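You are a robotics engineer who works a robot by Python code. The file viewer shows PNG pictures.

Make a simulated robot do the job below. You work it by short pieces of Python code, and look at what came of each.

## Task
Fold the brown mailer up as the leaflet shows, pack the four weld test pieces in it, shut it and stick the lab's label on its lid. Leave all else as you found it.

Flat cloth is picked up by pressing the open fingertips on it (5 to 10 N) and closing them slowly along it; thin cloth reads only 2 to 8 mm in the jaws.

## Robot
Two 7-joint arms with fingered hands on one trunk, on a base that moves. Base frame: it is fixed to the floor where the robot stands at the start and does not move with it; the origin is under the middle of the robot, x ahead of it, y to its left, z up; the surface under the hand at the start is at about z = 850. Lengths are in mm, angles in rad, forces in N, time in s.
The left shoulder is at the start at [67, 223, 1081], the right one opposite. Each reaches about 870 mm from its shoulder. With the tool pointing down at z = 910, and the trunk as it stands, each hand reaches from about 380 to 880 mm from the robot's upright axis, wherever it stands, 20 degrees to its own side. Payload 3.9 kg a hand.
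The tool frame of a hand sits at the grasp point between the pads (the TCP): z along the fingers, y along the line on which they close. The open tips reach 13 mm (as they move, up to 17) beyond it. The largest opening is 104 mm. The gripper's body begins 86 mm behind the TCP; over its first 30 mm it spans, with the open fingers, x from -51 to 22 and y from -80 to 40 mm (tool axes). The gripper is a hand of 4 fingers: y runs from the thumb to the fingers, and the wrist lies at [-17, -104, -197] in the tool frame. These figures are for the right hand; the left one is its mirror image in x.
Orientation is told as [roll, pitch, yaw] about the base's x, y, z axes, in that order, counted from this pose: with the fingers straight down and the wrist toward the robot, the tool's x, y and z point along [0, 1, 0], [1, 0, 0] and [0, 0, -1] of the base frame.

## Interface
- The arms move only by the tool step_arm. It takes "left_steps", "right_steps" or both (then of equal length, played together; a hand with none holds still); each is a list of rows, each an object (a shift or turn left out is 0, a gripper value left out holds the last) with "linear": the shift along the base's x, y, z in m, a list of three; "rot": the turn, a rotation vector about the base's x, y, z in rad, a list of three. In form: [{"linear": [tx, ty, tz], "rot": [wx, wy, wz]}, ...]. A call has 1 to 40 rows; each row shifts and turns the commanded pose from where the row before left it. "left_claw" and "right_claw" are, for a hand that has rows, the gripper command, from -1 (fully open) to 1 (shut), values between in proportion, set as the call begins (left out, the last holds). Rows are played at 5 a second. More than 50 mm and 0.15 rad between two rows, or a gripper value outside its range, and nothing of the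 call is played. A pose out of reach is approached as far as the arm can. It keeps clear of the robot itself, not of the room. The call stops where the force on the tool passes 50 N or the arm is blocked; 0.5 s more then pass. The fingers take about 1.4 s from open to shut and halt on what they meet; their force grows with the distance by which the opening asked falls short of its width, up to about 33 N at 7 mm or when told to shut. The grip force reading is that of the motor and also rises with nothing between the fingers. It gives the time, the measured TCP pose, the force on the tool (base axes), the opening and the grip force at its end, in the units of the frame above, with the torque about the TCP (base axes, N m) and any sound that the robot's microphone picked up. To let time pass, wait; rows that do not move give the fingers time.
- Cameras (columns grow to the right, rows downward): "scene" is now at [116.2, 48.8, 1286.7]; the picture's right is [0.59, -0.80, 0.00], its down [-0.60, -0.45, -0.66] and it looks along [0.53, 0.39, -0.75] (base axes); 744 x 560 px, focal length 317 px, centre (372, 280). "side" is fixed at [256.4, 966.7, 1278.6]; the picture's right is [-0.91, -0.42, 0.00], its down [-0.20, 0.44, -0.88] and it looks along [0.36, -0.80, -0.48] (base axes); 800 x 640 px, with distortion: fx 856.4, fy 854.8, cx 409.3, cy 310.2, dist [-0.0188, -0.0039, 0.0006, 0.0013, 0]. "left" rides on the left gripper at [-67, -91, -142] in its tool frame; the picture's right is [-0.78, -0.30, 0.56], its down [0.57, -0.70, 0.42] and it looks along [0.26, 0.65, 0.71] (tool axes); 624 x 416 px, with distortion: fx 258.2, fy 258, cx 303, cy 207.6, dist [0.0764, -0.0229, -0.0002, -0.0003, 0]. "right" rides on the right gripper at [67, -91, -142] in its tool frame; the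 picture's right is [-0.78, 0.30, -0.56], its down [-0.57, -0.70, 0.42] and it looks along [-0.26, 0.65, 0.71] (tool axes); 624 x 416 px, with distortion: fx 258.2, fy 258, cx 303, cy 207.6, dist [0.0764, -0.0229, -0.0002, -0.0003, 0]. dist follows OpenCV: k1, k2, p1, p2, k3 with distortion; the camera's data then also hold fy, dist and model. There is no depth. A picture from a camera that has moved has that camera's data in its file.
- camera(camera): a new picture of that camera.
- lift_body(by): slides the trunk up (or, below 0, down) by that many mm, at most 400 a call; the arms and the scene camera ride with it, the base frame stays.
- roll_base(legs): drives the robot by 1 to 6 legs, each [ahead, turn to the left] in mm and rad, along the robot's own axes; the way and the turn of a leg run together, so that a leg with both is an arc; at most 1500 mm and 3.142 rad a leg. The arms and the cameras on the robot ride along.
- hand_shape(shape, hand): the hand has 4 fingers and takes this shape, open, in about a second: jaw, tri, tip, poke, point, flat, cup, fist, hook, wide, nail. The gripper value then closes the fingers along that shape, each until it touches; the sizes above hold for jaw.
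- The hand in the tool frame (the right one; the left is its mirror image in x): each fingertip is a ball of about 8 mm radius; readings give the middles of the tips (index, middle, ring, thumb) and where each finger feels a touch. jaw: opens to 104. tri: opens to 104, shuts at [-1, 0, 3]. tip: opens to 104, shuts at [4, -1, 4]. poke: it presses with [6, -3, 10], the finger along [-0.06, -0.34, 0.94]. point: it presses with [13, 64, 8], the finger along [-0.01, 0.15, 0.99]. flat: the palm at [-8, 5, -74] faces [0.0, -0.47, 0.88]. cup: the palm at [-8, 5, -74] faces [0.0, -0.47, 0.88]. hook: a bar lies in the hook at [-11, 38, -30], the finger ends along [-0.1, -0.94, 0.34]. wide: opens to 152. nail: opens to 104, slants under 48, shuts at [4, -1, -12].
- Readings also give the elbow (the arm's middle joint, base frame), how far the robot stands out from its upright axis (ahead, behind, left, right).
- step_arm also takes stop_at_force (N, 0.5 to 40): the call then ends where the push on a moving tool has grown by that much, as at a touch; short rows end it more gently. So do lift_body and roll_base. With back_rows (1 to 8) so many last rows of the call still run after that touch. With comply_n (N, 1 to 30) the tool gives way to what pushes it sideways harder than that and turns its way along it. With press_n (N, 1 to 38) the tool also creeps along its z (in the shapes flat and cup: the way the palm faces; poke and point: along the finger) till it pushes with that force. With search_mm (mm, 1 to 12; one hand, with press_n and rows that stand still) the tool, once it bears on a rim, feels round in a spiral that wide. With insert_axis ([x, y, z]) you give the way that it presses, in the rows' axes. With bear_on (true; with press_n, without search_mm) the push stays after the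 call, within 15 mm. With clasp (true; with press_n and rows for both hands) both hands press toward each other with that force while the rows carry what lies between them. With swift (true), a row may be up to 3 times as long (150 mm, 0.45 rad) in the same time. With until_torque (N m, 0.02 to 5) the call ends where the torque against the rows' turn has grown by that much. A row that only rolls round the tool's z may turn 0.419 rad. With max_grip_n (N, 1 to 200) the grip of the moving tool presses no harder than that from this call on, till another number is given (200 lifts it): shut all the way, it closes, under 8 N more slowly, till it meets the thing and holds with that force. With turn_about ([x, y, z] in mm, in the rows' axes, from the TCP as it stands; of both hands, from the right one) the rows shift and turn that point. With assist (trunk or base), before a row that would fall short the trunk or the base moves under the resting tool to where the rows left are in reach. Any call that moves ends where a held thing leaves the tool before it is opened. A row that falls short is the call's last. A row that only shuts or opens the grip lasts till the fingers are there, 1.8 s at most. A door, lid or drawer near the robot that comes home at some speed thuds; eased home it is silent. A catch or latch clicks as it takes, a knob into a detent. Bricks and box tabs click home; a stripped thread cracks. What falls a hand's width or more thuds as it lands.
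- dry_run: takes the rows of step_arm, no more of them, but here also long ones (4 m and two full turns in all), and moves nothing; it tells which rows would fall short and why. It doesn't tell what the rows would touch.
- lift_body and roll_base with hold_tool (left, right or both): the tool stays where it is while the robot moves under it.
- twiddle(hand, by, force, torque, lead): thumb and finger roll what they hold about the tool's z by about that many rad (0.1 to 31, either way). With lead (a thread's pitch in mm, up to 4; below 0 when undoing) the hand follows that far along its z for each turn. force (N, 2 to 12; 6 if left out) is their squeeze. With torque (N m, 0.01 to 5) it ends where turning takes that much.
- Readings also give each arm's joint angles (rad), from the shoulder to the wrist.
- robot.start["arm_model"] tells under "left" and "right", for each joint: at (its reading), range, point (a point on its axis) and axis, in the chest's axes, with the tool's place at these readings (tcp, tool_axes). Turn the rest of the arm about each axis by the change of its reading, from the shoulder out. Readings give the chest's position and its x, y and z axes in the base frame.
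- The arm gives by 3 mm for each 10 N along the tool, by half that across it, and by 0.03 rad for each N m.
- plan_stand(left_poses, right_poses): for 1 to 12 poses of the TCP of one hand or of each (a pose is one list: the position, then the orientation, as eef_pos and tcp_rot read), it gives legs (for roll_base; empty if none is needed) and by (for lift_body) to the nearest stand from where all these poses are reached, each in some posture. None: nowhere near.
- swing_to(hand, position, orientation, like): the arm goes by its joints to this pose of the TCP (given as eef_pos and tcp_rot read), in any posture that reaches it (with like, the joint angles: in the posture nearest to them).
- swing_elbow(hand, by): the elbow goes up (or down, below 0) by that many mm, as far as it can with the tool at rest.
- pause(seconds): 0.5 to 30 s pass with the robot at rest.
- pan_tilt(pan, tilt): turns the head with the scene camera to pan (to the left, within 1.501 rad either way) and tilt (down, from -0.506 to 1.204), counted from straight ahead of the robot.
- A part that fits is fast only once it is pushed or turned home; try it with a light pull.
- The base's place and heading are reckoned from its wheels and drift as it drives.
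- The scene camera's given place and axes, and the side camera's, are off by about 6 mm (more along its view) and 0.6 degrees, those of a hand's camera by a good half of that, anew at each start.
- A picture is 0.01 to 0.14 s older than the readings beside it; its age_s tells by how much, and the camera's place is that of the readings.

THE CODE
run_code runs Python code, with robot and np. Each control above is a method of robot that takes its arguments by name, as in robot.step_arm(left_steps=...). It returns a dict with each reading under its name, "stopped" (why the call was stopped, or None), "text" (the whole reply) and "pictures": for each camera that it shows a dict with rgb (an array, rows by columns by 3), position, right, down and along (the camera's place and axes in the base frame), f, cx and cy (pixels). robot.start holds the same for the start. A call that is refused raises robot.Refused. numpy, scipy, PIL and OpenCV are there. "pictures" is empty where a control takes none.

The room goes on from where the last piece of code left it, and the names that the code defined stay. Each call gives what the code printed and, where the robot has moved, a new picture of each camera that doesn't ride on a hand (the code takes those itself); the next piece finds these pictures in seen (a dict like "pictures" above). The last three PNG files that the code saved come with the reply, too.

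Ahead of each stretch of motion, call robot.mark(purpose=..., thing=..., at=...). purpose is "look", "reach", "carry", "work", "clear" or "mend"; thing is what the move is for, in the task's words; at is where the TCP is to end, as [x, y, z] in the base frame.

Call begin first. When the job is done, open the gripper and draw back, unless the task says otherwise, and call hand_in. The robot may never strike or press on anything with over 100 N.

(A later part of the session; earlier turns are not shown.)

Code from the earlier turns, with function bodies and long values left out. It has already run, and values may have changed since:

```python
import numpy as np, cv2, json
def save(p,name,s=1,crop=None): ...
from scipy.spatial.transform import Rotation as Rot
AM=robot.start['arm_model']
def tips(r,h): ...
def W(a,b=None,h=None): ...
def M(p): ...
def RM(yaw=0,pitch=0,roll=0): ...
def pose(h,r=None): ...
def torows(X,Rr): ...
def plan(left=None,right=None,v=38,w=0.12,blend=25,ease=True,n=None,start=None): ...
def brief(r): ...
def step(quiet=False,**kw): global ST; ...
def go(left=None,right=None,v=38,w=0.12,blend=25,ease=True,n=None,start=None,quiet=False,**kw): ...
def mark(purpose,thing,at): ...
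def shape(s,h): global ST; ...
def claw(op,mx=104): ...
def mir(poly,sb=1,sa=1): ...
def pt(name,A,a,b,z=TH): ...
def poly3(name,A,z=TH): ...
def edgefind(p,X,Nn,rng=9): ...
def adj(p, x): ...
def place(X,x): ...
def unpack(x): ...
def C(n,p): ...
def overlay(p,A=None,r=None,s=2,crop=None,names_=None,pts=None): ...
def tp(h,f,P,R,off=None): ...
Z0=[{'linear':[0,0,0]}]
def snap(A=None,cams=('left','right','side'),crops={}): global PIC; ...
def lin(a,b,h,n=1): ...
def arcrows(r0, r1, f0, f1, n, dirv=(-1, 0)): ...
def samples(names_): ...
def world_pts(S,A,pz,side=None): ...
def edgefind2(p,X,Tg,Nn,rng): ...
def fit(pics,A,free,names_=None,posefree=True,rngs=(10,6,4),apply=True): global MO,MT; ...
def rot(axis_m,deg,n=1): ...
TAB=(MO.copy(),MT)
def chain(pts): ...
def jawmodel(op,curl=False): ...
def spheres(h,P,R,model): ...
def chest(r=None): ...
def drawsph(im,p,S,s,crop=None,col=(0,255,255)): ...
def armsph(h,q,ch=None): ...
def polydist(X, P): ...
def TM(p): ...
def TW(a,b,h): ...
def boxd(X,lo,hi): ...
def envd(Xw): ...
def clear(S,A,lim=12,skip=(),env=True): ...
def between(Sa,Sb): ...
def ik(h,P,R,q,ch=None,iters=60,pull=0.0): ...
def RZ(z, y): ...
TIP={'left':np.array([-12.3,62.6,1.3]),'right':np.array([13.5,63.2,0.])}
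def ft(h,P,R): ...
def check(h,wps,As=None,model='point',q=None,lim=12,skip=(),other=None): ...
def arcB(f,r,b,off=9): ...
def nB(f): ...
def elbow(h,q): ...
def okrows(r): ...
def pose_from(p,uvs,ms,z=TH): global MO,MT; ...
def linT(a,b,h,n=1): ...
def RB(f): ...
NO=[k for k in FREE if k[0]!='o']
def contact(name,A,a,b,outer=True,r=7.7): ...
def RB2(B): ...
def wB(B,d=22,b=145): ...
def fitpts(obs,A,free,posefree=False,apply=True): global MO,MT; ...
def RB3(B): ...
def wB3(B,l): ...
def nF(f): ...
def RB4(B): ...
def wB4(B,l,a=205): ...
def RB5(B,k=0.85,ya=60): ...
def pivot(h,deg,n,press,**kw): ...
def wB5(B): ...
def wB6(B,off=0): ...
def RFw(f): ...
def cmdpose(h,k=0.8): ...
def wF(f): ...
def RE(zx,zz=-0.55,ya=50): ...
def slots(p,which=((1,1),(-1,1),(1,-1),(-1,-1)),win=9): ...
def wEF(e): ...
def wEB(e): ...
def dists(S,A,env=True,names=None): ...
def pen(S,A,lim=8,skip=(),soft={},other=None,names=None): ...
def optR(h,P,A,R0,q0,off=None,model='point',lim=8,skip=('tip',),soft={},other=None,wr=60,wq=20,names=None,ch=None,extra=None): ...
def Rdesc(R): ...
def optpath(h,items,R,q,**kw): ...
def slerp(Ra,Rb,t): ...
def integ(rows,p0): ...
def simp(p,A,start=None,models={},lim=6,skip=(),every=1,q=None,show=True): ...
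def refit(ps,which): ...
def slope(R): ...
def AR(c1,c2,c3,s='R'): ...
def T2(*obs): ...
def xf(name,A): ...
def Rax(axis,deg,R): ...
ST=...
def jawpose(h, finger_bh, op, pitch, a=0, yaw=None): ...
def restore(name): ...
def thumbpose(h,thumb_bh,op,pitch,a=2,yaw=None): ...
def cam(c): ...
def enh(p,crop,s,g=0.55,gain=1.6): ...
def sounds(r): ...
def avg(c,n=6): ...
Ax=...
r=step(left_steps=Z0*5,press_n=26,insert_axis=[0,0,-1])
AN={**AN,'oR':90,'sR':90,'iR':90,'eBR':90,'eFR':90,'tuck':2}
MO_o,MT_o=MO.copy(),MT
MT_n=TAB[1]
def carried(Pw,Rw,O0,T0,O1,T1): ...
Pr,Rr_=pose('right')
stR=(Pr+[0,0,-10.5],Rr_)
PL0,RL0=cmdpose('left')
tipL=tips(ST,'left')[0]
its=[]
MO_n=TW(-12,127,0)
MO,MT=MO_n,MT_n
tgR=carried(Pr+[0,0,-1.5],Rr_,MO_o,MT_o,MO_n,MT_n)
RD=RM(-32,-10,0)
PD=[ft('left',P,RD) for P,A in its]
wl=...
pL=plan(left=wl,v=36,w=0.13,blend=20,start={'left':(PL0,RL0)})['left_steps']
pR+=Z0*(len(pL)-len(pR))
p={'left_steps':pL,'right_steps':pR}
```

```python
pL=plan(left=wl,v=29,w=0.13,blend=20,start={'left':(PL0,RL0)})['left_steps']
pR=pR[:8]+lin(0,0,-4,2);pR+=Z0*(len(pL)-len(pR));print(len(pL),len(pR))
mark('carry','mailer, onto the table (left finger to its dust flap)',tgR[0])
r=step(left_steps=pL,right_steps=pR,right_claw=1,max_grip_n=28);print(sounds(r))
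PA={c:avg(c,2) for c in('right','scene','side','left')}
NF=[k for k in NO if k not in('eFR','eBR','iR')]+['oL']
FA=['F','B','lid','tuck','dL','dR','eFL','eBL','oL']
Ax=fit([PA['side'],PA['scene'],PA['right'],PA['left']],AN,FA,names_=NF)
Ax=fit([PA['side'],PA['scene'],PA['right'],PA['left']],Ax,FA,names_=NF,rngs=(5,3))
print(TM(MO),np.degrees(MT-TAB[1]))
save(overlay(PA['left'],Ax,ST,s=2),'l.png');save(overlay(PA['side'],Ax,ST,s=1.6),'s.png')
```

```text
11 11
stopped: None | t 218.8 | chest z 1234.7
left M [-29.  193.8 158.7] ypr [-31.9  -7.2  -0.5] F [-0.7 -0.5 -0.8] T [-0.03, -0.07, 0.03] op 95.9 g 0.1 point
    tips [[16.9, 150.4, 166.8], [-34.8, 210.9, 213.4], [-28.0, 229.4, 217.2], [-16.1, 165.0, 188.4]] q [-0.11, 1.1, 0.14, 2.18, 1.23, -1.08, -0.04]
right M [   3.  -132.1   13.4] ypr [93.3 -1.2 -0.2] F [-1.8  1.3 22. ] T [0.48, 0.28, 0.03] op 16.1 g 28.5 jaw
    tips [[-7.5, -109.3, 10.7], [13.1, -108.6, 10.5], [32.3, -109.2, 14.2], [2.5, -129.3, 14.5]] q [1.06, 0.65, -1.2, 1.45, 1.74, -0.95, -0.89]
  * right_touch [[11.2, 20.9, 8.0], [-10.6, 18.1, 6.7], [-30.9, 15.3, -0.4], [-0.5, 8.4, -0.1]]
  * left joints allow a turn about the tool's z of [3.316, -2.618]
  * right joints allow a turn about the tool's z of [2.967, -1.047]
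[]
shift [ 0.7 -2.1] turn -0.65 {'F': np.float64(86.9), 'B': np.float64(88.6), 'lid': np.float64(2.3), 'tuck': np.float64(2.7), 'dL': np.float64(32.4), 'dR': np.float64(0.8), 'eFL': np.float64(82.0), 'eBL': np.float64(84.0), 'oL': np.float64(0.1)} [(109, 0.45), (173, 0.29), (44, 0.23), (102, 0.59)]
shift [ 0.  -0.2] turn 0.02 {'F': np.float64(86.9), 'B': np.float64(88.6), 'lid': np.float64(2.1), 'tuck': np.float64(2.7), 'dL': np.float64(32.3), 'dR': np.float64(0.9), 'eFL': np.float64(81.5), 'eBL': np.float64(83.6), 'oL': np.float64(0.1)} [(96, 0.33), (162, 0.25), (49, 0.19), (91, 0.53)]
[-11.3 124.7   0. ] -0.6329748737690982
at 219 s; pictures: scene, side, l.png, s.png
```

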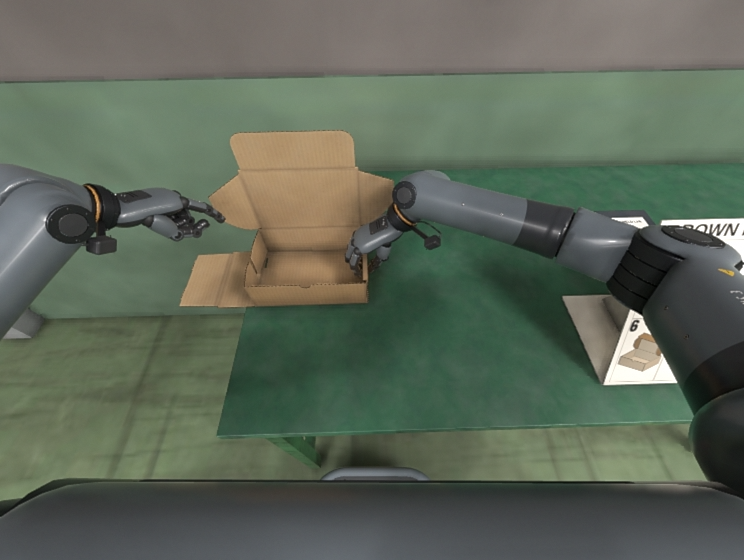

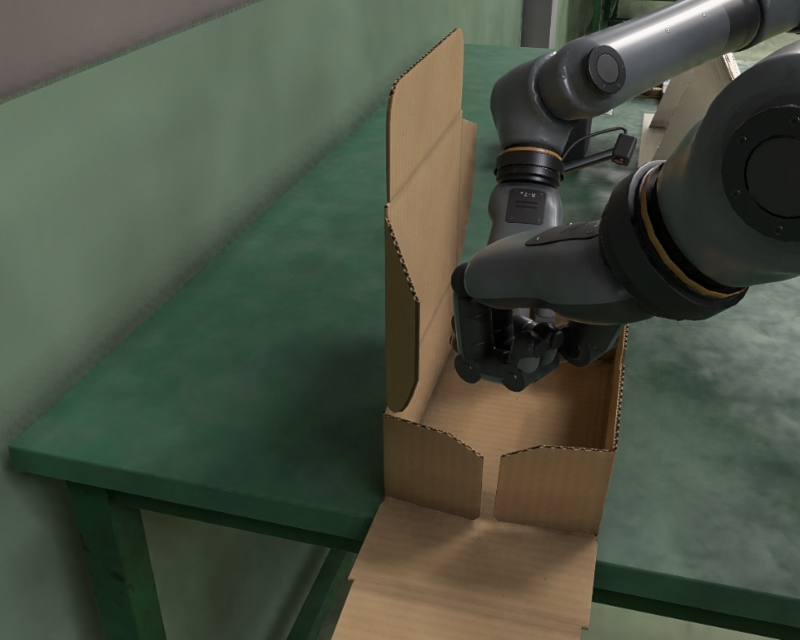

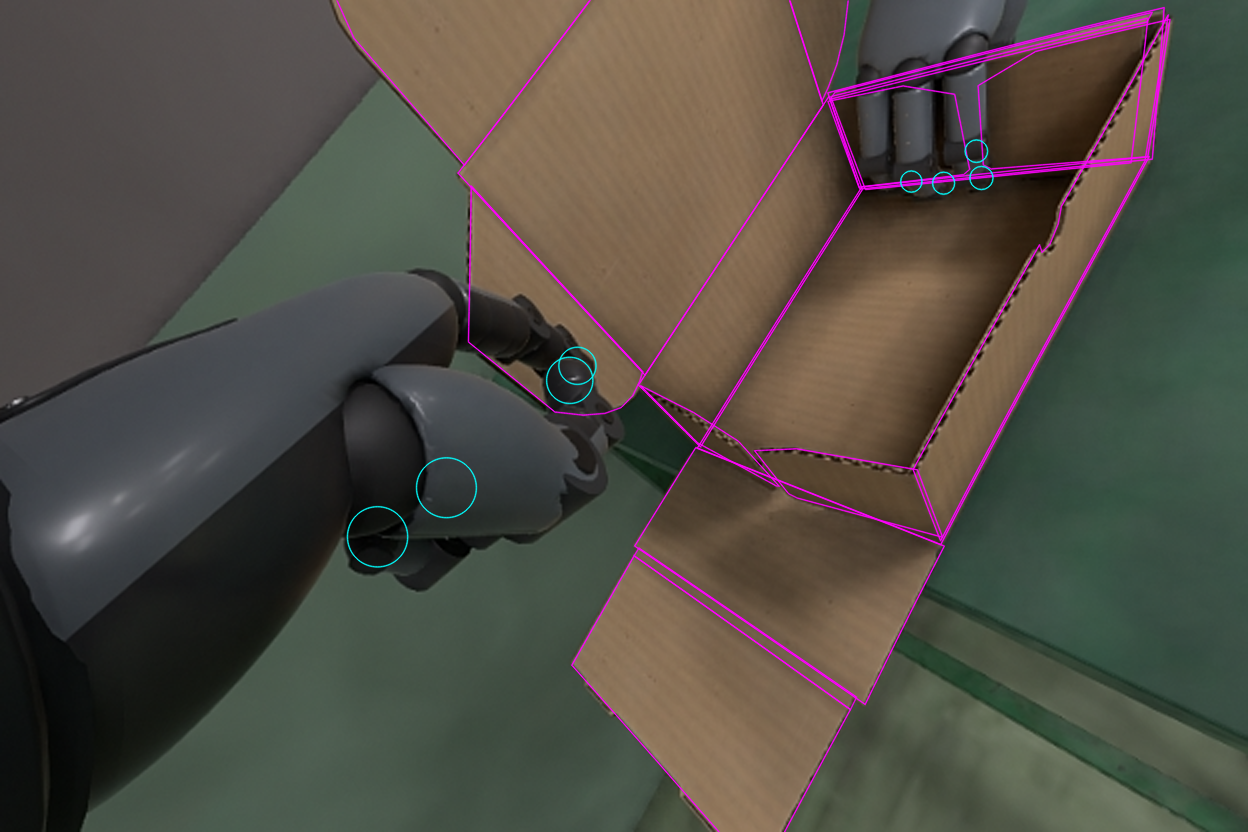

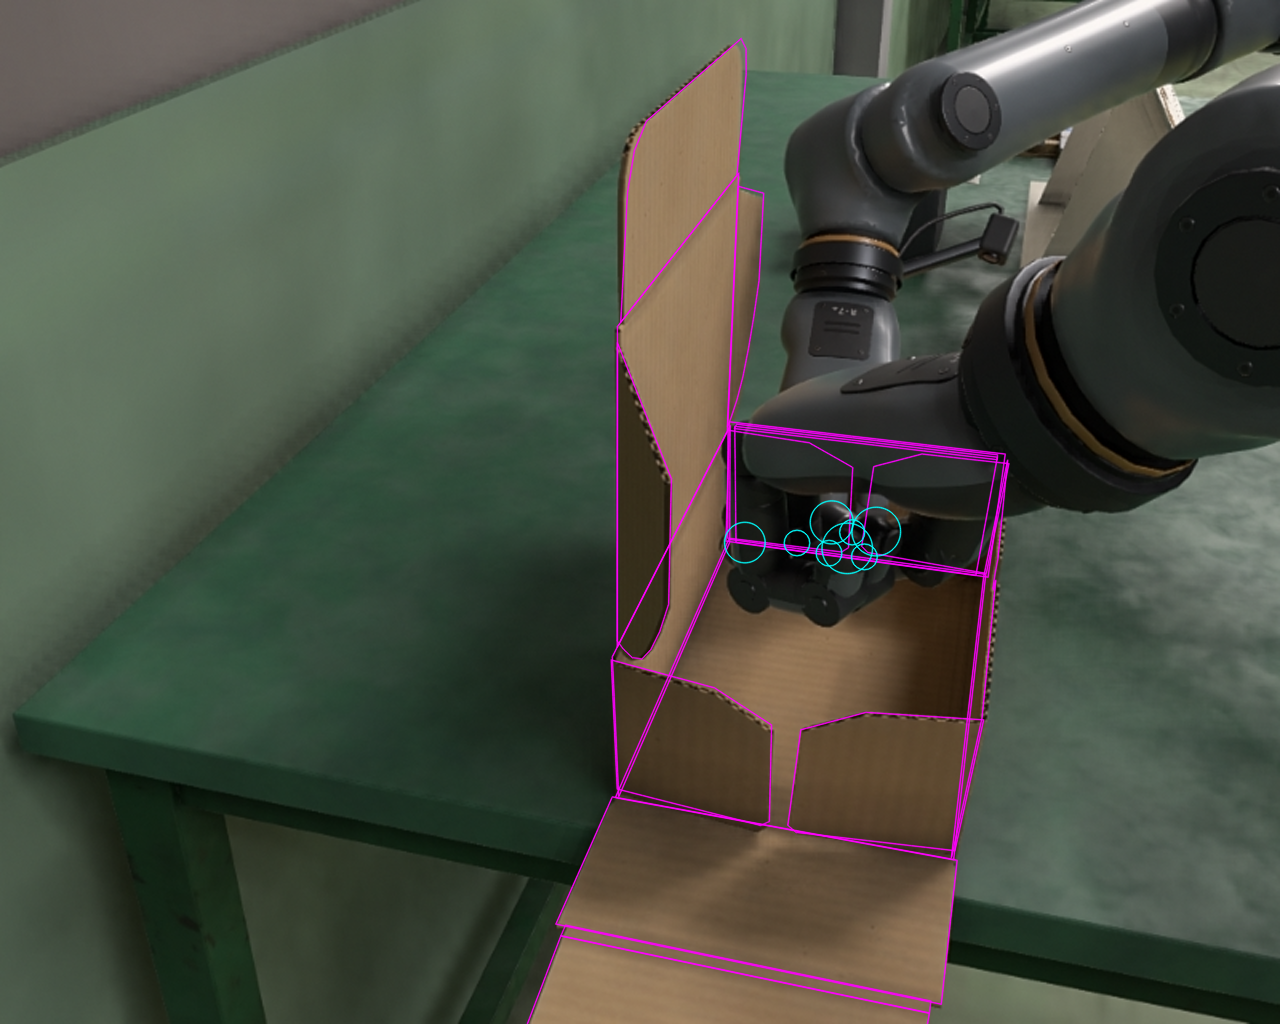

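```python
AN=Ax;RD=pose('left')[1]
PD=[ft('left',P,RD) for P in ((36,156,160),(73,166,160),(107,170,155),(128,166,149),(140,160,146))]
mark('work','left dust flap of the mailer, back out of the way',PD[-1][0])
r=go(left=PD,v=24,blend=10);print(sounds(r))
PA={c:avg(c,2) for c in('right','scene','side','left')}
Ax=fit([PA['side'],PA['scene'],PA['right'],PA['left']],{**AN,'dL':-45,'lid':-10,'B':86},FA,names_=NF,rngs=(14,8,4))
save(overlay(PA['left'],Ax,ST,s=2),'l.png');save(overlay(PA['side'],Ax,ST,s=1.6),'s.png')
```

```text
stopped: None | t 220.7 | chest z 1234.6
left M [ 93.9 203.  137. ] ypr [-31.2  -7.3  -0.3] F [-2.6  0.4  0.3] T [-0.04, 0.02, -0.06] op 95.9 g 0.1 point
    tips [[140.3, 160.2, 145.2], [87.7, 219.9, 191.7], [94.2, 238.6, 195.6], [107.1, 174.3, 166.7]] q [0.4, 1.0, -0.2, 1.68, 1.22, -1.07, -0.19]
right M [   3.9 -129.6   13.4] ypr [93.8 -1.2 -0.2] F [-1.5 -1.4 21.6] T [0.48, 0.29, -0.03] op 16.1 g 28.0 jaw
    tips [[-6.7, -106.9, 10.7], [13.9, -106.1, 10.5], [33.0, -106.5, 14.2], [3.4, -126.8, 14.5]] q [1.06, 0.65, -1.2, 1.45, 1.74, -0.94, -0.89]
  * left_touch [[-17.6, 67.7, 7.5], None, None, None]
  * right_touch [[11.1, 21.8, 7.8], [-10.6, 16.6, 4.7], [-31.1, 15.5, -0.5], [0.3, 8.4, 0.4]]
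  * left joints allow a turn about the tool's z of [1.571, -2.094]
[]
shift [1.8 0.2] turn -0.59 {'F': np.float64(86.7), 'B': np.float64(84.1), 'lid': np.float64(-8.8), 'tuck': np.float64(8.9), 'dL': np.float64(-44.8), 'dR': np.float64(8.3), 'eFL': np.float64(82.9), 'eBL': np.float64(83.1), 'oL': np.float64(0.1)} [(88, 0.25), (162, 0.31), (32, 0.35), (37, 1.63)]
at 221 s; pictures: scene, side, l.png, s.png
```

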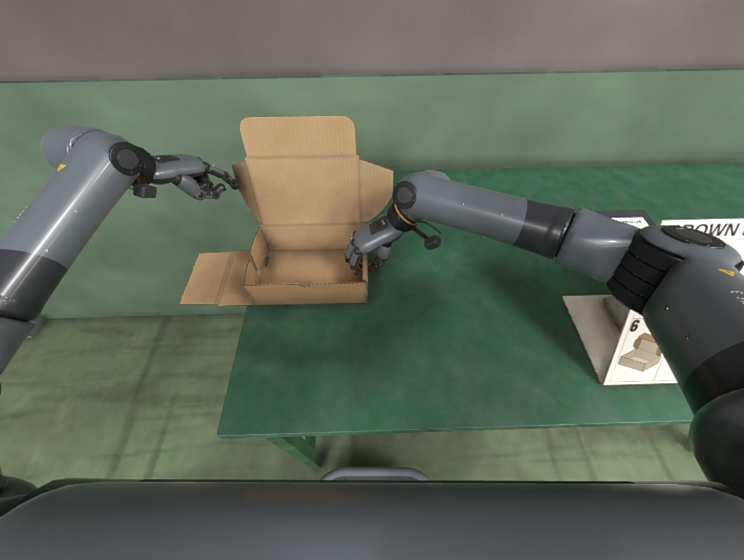

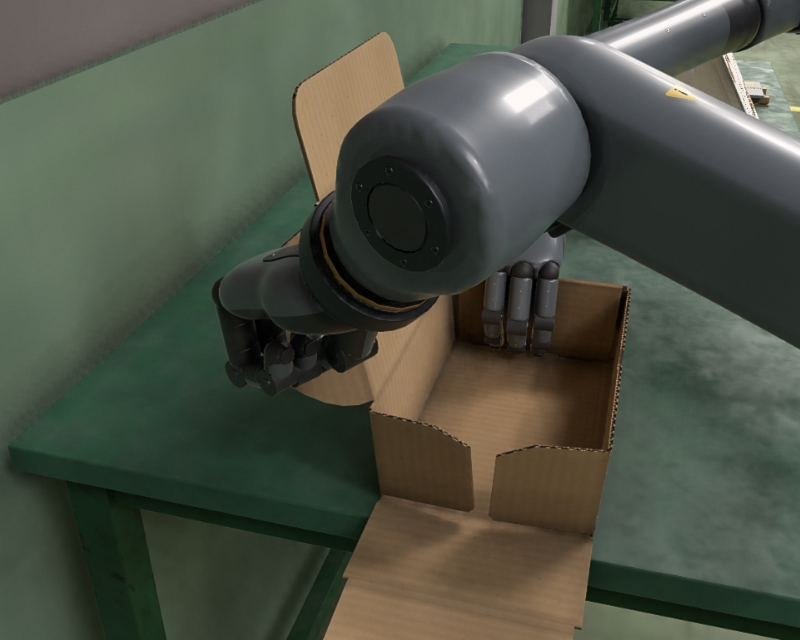

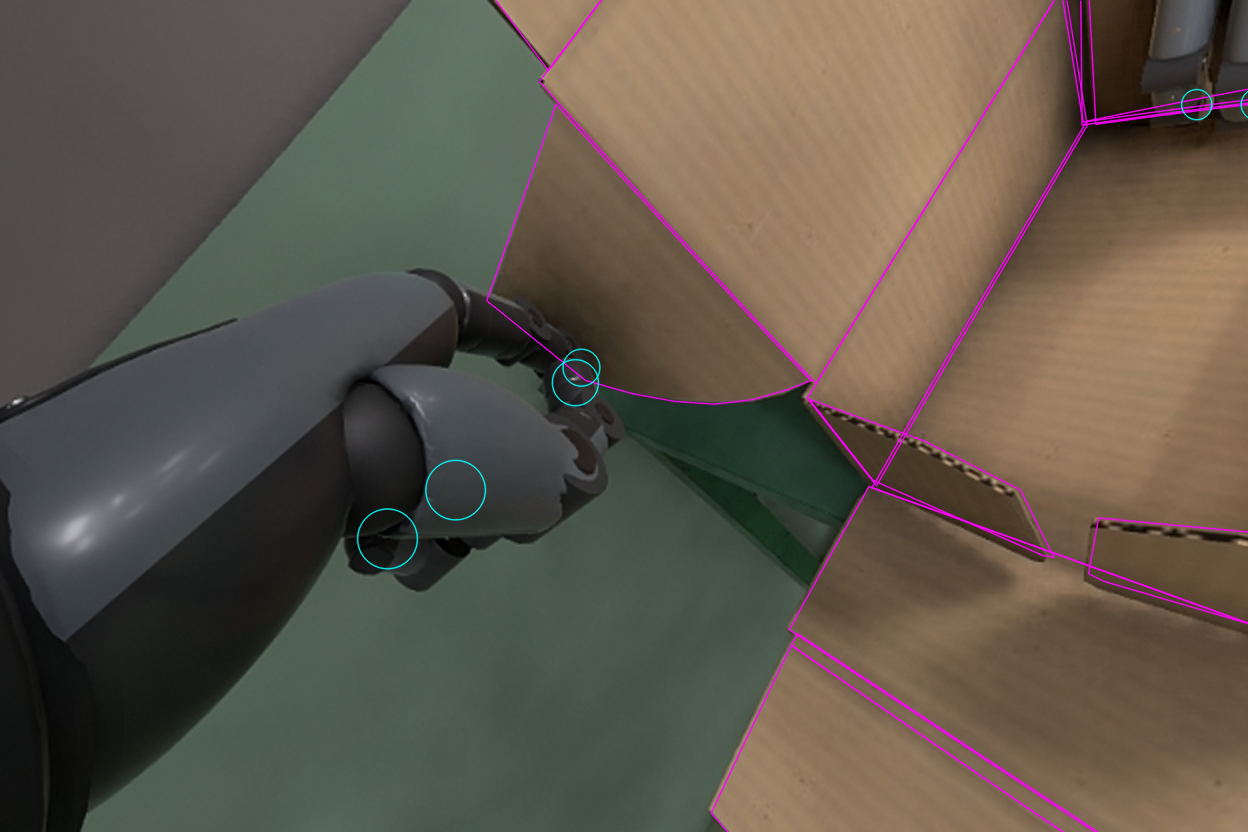

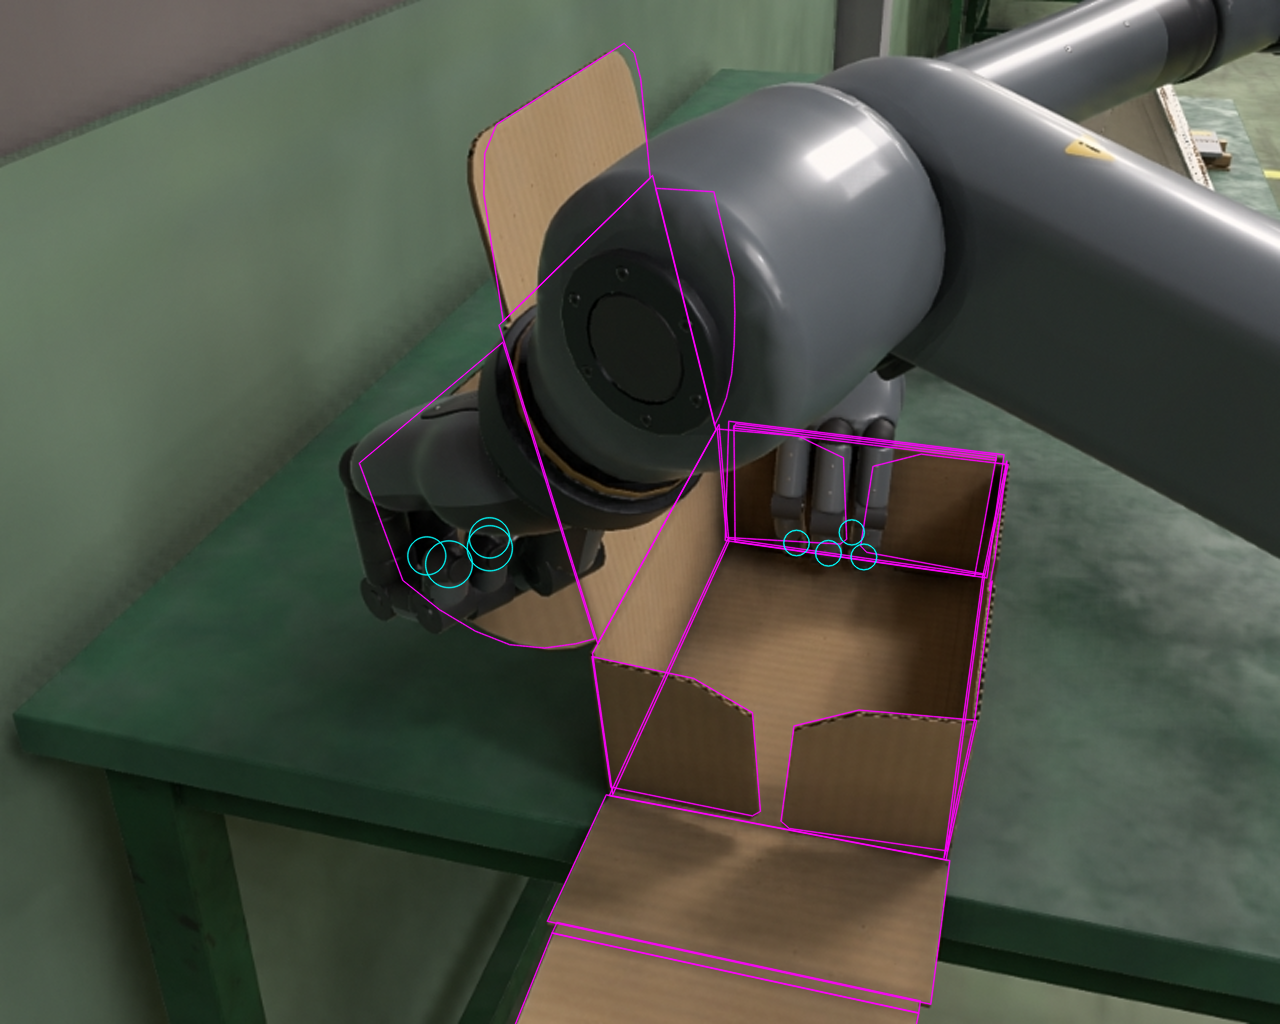

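```python
import inspect
names=['save','cam','avg','enh','C','proj','onz','T2','overlay','snap','xf','pt','contact','fit','RM','RZ','Rax','ft','tp','jawpose','thumbpose','pose','cmdpose','tips','plan','go','step','dry','okrows','lin','linT','rot','pivot','mark','shape','claw','check','simp','optR','optpath','clear','spheres','jawmodel','armsph','between','ik','fk','chest','envd','W','M','TM','TW','carried','bview','planeview']
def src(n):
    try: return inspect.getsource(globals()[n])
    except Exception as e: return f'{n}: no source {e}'
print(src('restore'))
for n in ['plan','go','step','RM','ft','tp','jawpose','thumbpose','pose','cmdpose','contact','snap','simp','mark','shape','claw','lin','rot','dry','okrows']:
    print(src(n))
```

```text
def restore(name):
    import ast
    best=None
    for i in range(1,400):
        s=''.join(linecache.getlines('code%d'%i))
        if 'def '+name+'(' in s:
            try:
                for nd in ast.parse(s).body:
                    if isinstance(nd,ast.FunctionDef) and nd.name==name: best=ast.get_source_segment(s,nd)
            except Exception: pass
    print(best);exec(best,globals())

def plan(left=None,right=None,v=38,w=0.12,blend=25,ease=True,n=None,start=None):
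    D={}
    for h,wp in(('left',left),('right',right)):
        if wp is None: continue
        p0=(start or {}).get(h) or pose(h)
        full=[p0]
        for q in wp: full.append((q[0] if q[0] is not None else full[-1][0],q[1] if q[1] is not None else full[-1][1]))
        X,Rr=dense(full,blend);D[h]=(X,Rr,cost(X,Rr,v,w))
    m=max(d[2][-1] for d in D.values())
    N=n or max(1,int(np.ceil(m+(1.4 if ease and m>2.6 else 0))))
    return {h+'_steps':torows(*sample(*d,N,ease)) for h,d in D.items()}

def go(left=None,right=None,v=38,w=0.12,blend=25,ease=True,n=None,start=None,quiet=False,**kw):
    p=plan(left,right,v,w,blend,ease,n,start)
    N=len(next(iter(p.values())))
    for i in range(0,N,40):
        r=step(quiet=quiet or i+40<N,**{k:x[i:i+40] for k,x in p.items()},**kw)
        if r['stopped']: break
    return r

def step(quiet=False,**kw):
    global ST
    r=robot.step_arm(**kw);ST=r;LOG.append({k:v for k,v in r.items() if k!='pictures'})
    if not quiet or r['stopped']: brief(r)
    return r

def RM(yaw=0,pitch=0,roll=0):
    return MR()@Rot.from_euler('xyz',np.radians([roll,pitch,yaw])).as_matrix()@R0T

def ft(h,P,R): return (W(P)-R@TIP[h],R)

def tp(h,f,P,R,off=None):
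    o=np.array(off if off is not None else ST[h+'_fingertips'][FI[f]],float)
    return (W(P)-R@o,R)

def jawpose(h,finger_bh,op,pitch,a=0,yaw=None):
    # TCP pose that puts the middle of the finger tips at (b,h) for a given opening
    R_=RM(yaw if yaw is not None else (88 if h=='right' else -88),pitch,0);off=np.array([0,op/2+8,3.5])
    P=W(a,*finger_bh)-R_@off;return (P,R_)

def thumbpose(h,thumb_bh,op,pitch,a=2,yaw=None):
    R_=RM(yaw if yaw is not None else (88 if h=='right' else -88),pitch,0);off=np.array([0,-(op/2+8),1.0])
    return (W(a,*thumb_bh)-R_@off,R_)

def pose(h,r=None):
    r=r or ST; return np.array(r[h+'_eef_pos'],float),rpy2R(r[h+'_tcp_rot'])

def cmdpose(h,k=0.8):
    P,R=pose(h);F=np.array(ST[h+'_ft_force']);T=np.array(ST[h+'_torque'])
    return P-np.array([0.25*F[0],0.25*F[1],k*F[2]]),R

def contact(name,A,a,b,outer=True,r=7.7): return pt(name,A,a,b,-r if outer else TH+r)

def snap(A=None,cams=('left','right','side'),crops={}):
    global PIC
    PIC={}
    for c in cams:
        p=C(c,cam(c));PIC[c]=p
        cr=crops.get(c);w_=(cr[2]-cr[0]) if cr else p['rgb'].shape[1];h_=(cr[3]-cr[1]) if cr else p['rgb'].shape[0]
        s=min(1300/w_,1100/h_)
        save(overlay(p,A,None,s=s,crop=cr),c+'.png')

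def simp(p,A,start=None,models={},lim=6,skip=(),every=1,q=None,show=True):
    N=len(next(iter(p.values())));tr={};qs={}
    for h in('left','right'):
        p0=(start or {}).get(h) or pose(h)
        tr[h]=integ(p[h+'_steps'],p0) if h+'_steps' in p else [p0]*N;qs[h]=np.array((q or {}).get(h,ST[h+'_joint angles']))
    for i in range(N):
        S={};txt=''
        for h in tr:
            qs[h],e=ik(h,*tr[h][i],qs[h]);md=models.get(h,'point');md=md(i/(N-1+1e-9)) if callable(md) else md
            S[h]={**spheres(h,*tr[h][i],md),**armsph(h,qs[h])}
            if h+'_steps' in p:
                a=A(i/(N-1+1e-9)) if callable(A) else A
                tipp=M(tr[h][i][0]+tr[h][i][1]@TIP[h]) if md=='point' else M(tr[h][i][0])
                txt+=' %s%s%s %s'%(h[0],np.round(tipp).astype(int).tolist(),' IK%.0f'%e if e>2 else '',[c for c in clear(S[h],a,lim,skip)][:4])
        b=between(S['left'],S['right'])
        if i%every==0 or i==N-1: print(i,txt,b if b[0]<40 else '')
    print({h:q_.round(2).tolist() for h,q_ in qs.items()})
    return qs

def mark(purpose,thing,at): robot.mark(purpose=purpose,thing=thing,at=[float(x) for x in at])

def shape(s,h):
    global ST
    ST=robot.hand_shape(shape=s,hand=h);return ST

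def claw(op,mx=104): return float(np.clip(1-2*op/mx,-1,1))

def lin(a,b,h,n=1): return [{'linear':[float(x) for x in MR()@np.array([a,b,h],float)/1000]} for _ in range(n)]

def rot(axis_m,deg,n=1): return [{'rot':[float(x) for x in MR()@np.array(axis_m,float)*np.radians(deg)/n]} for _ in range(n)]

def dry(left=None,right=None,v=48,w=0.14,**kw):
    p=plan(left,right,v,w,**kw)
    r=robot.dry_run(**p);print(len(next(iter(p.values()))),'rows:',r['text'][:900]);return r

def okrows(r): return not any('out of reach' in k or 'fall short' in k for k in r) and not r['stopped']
at 221 s; pictures: none, as the robot has not moved
```

```python
ps=avg('scene',4); pd=avg('side',4); pl=avg('left',4)
save(ps,'a.png',2); save(pd,'b.png',1.5); save(pl,'c.png',2)
print(pose('left'),pose('right'))
```

```text
(array([471.7, 621.1, 986.7]), array([[ 0.4,  0.9,  0.1],
       [ 0.9, -0.4, -0.1],
       [-0. ,  0.1, -1. ]])) (array([439.8, 278. , 863.1]), array([[-1. , -0.2, -0. ],
       [-0.2,  1. ,  0. ],
       [-0. ,  0. , -1. ]]))
at 221 s; pictures: a.png, b.png, c.png
```

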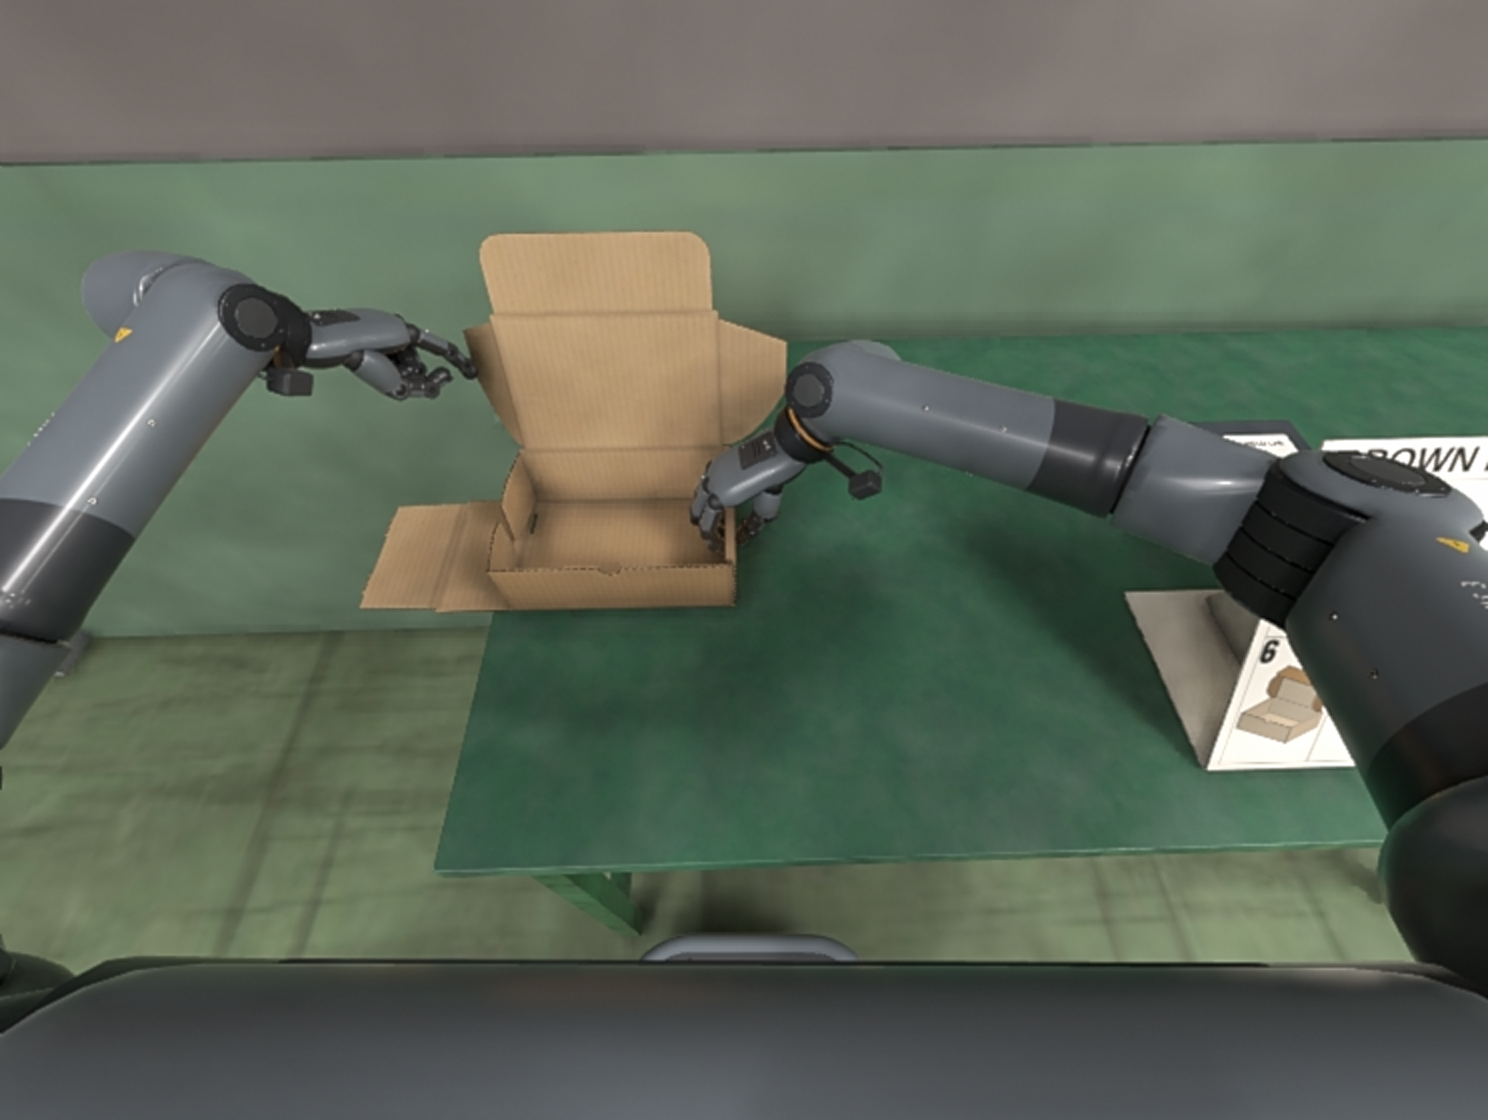

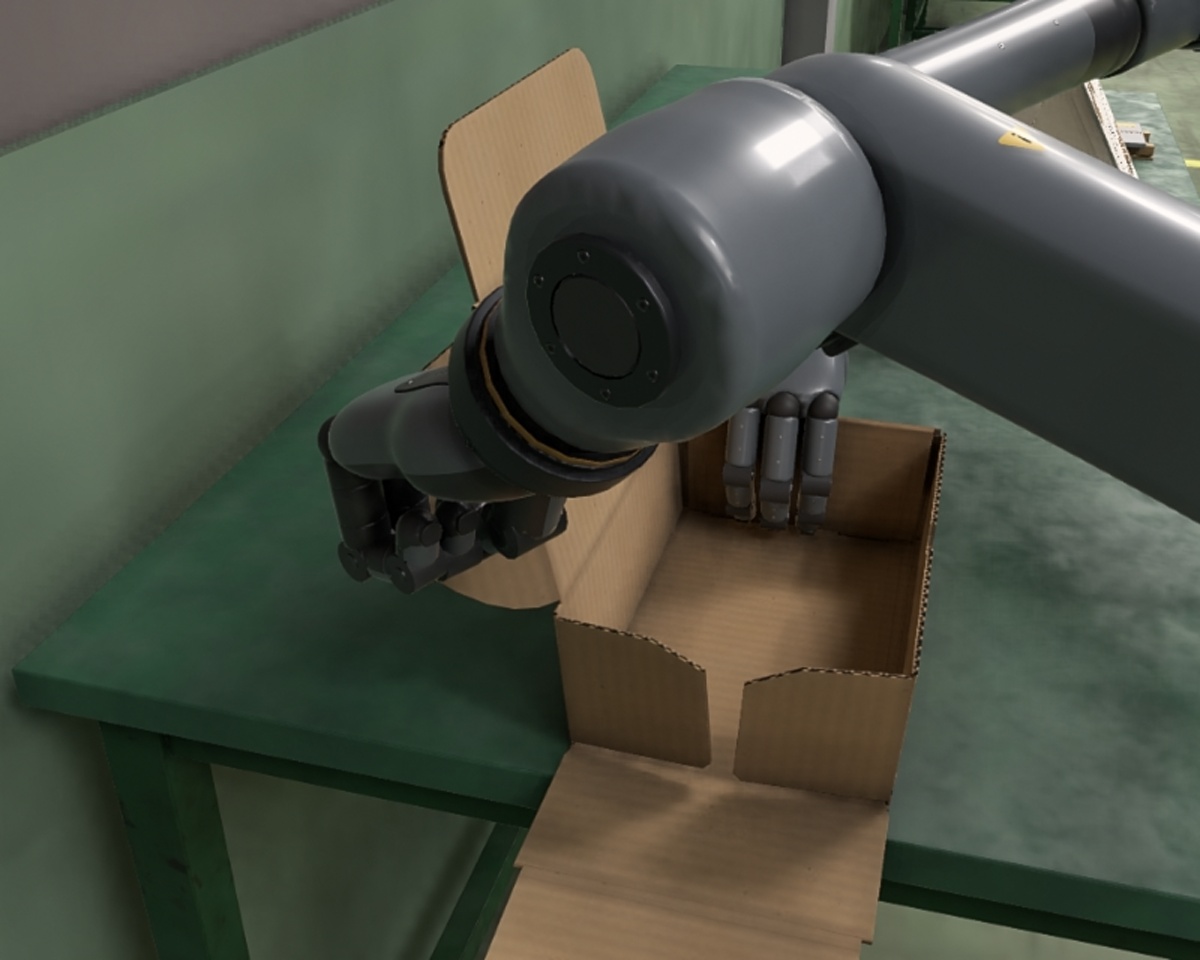

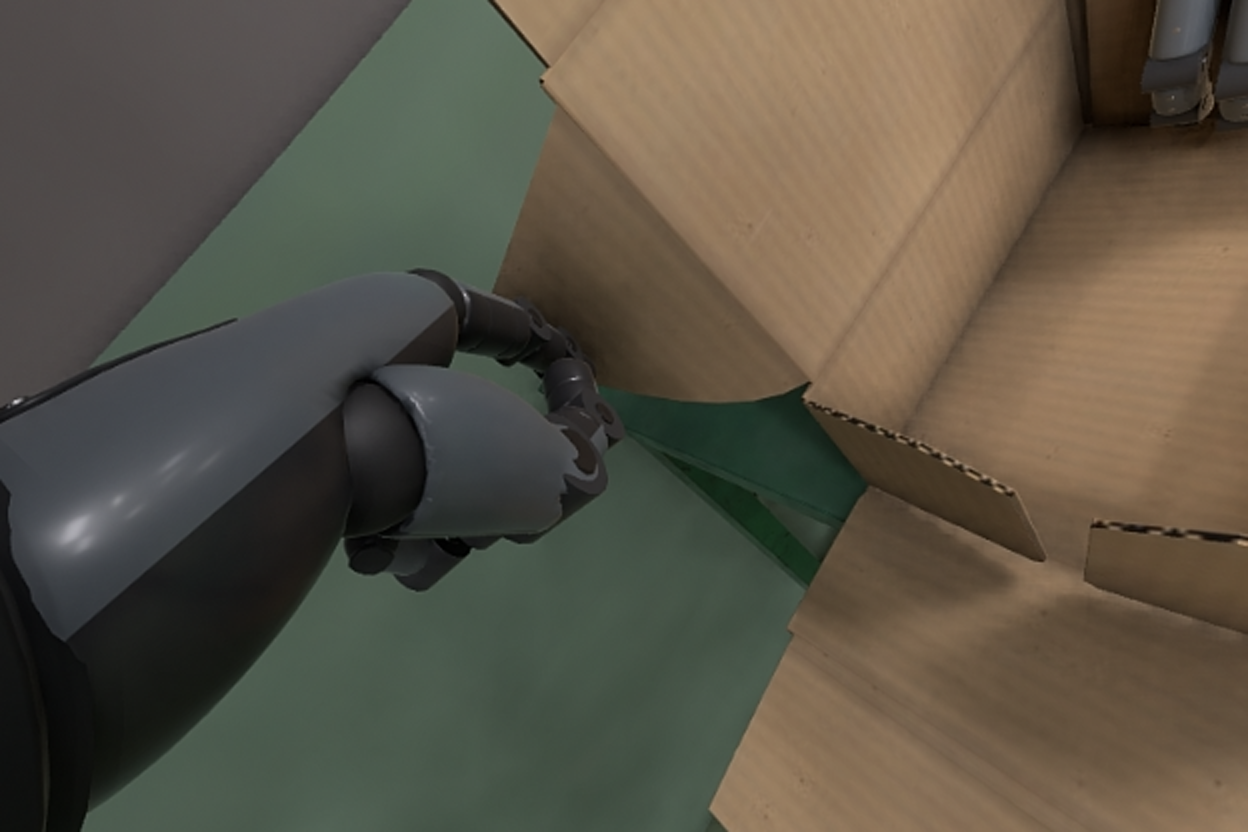

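```python
import linecache
last=max(i for i in range(1,400) if linecache.getlines('code%d'%i))
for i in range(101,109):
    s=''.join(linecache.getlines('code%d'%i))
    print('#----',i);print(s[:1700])
brief(ST)
```

```text
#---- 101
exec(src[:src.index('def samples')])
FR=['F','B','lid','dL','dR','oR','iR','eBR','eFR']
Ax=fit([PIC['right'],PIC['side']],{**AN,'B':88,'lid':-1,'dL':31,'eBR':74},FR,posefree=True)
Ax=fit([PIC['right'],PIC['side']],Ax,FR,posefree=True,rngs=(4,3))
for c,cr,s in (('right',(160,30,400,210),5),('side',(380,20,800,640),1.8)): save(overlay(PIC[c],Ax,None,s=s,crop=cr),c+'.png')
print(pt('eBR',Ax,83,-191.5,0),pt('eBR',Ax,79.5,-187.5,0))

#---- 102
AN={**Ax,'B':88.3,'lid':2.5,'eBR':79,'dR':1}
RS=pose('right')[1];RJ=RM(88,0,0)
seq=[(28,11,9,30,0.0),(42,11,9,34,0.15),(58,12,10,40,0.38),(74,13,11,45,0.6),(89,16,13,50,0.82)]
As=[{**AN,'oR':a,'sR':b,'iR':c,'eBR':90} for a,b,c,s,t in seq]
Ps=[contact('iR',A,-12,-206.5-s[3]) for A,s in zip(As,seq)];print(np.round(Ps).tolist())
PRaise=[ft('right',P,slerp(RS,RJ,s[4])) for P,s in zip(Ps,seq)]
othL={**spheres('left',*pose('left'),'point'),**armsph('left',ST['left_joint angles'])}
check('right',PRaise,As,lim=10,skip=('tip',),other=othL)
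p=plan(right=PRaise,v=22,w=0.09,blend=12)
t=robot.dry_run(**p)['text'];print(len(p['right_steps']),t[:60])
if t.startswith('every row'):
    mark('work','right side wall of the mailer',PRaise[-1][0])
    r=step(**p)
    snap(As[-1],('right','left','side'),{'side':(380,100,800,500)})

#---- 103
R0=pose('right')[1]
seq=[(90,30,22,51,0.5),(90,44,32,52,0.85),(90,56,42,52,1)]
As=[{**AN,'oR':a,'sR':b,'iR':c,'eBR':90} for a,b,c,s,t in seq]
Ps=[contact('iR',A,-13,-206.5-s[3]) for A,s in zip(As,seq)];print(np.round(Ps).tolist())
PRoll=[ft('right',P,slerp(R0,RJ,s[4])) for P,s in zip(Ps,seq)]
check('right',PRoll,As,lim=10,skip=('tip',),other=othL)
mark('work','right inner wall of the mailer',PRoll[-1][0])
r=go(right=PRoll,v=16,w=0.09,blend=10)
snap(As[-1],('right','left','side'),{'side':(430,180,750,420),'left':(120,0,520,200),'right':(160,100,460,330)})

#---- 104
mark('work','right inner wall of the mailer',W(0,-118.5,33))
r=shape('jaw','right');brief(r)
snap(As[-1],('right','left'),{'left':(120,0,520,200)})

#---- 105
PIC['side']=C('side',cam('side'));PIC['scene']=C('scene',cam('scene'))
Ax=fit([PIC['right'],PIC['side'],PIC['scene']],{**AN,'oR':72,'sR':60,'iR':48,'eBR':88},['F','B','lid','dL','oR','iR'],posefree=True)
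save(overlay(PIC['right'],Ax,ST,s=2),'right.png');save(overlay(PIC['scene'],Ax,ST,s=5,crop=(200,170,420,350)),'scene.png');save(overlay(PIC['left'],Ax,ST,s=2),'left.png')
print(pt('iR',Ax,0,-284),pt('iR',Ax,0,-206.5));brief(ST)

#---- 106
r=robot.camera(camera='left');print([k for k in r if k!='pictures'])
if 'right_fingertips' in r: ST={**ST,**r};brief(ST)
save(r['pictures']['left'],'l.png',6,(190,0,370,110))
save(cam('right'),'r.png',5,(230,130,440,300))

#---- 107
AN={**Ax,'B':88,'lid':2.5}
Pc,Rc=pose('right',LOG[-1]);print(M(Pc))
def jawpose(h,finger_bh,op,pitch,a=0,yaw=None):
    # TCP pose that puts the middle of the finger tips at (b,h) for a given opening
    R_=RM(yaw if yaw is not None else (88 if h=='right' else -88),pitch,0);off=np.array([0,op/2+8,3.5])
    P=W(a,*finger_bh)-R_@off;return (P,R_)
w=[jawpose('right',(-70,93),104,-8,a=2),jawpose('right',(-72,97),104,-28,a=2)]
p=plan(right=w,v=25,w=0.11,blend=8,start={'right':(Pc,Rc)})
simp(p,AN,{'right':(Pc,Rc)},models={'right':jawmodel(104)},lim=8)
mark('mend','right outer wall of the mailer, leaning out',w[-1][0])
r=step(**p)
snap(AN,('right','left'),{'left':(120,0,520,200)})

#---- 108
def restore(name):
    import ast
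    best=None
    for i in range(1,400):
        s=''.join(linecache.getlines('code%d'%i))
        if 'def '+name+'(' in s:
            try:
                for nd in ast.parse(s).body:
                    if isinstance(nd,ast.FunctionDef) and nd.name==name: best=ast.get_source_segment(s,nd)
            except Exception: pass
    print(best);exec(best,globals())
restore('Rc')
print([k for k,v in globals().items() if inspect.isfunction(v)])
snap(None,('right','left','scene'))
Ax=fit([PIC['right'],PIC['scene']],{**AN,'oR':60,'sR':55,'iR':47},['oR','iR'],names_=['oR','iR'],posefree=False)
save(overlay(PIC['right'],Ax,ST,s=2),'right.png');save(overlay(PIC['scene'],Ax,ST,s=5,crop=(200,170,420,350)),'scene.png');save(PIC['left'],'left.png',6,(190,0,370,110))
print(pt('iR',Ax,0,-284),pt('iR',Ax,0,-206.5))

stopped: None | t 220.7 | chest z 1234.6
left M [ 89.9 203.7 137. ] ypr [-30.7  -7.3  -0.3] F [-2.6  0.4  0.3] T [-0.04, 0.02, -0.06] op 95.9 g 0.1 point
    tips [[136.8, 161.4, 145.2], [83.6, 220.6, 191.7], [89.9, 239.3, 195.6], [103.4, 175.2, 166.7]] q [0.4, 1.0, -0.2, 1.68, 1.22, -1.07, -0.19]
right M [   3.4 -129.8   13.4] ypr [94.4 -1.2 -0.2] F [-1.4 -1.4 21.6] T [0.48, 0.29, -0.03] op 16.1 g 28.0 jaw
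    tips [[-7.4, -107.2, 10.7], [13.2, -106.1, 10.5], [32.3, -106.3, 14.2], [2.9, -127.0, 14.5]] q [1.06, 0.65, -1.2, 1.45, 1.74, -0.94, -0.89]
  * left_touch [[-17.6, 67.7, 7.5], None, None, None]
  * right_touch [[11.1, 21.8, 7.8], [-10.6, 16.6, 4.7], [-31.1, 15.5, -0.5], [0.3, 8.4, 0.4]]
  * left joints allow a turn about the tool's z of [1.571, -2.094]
at 221 s; pictures: none, as the robot has not moved
```

```python
AN={**AN,'dL':-5,'lid':1,'B':88}
OP=44;offM=np.array([11,OP/2+8,3.5])
def fj(P,yaw,pitch,roll=0):
    R_=RM(yaw,pitch,roll);return (W(P)-R_@offM,R_)
seq=[(0,0,0,71,-75,-62),(12,5,4,69,-76,-62),(28,10,8,64,-79,-60),(43,11,9,57,-83,-55),(58,12,10,51,-86,-50),(74,13,11,47,-88,-46),(89,17,14,45,-88,-42),(90,30,22,43,-88,-38),(90,44,32,41,-88,-32),(90,56,42,39,-88,-24)]
As=[{**AN,'oL':a,'sL':b,'iL':c,'eBL':max(83,min(90,a+5)),'eFL':max(82,min(90,a+5))} for a,b,c,*_ in seq]
Ps=[contact('iL',A,6,206.5+s[3]) for A,s in zip(As,seq)];print(np.round(Ps).tolist())
PRaise=[fj(P,s[4],s[5]) for P,s in zip(Ps,seq)]
othR={**spheres('right',*pose('right'),jawmodel(12)),**armsph('right',ST['right_joint angles'])}
q=np.array(ST['left_joint angles'])
pre=[fj((60,250,130),-50,-25),fj((10,305,50),-68,-50),fj((6,302,-14),-75,-62)]
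q=check('left',pre,AN,model=jawmodel(OP),lim=10,other=othR)
q=check('left',PRaise,As,model=jawmodel(OP),lim=6,other=othR,q=q)
print([M(P+R_@np.array([0,-30,1]))[1:].round().tolist() for P,R_ in PRaise])
print(AM['left']['range'])
```

```text
[[6.0, 278.0, -8.0], [6.0, 272.0, 36.0], [6.0, 247.0, 82.0], [6.0, 216.0, 107.0], [6.0, 182.0, 123.0], [6.0, 145.0, 132.0], [6.0, 105.0, 130.0], [6.0, 89.0, 120.0], [6.0, 79.0, 104.0], [6.0, 76.0, 88.0]]
0 ikerr 0 [0.15, 0.99, 0.13, 1.53, 1.85, -1.14, -1.01] [] (320, 'index', 'palm')
1 ikerr 30 [0.58, 0.72, 0.7, 0.48, 1.54, -1.93, -1.8] [] (322, 'upper', 'upper')
2 ikerr 120 [0.49, 0.65, 0.68, 0.48, 1.67, -1.96, -1.86] [] (322, 'upper', 'upper')
0 ikerr 100 [0.51, 0.63, 0.66, 0.48, 1.68, -1.96, -1.86] [('index', 'iL', -7), ('middle', 'iL', -5), ('ring', 'iL', -1)] (322, 'upper', 'upper')
1 ikerr 73 [0.52, 0.7, 0.47, 0.48, 1.9, -1.96, -1.82] [('index', 'iL', -4), ('middle', 'iL', -2), ('ring', 'iL', 1)] (322, 'upper', 'upper')
2 ikerr 35 [0.58, 0.77, 0.2, 0.48, 2.13, -1.96, -1.77] [('index', 'iL', -3), ('middle', 'iL', 0), ('ring', 'iL', 4)] (322, 'upper', 'upper')
3 ikerr 5 [0.71, 0.85, -0.19, 0.4, 2.36, -1.96, -1.81] [('index', 'iL', -2), ('middle', 'iL', 0), ('ring', 'iL', 4)] (295, 'index', 'palm')
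4 ikerr 0 [0.59, 0.95, -0.33, 0.79, 2.52, -1.77, -1.71] [('index', 'iL', -1), ('middle', 'iL', 0), ('ring', 'iL', 4)] (263, 'index', 'palm')
5 ikerr 1 [0.54, 1.0, -0.36, 1.03, 2.52, -1.63, -1.64] [('index', 'iL', 0), ('middle', 'iL', 0), ('ring', 'iL', 4)] (227, 'middle', 'palm')
6 ikerr 0 [0.5, 1.04, -0.4, 1.22, 2.5, -1.47, -1.58] [('index', 'iL', 0), ('middle', 'iL', 0), ('ring', 'iL', 4)] (187, 'middle', 'palm')
7 ikerr 0 [0.5, 1.05, -0.43, 1.3, 2.45, -1.4, -1.54] [('index', 'iL', 0), ('middle', 'iL', 0), ('ring', 'iL', 4)] (170, 'middle', 'palm')
8 ikerr 0 [0.52, 1.08, -0.48, 1.38, 2.37, -1.32, -1.5] [('thumb', 'oL', 0), ('index', 'iL', 0), ('middle', 'iL', 0), ('thumb', 'sL', 2), ('thumb', 'eFL', 4), ('ring', 'iL', 4)] (158, 'middle', 'palm')
9 ikerr 0 [0.55, 1.11, -0.55, 1.46, 2.27, -1.25, -1.42] [('thumb', 'oL', 0), ('middle', 'iL', 0), ('index', 'iL', 1), ('thumb', 'eFL', 2), ('ring', 'iL', 3)] (155, 'middle', 'palm')
[[304.0, -60.0], [299.0, -16.0], [276.0, 32.0], [251.0, 60.0], [222.0, 79.0], [188.0, 90.0], [151.0, 92.0], [137.0, 85.0], [130.0, 74.0], [131.0, 65.0]]
[[-1.15192, 2.96706], [-0.40143, 2.56563], [-2.56563, 2.56563], [0.03491, 2.51327], [-2.86234, 2.86234], [-2.00713, 2.00713], [-3.00197, 3.00197]]
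at 221 s; pictures: none, as the robot has not moved
```

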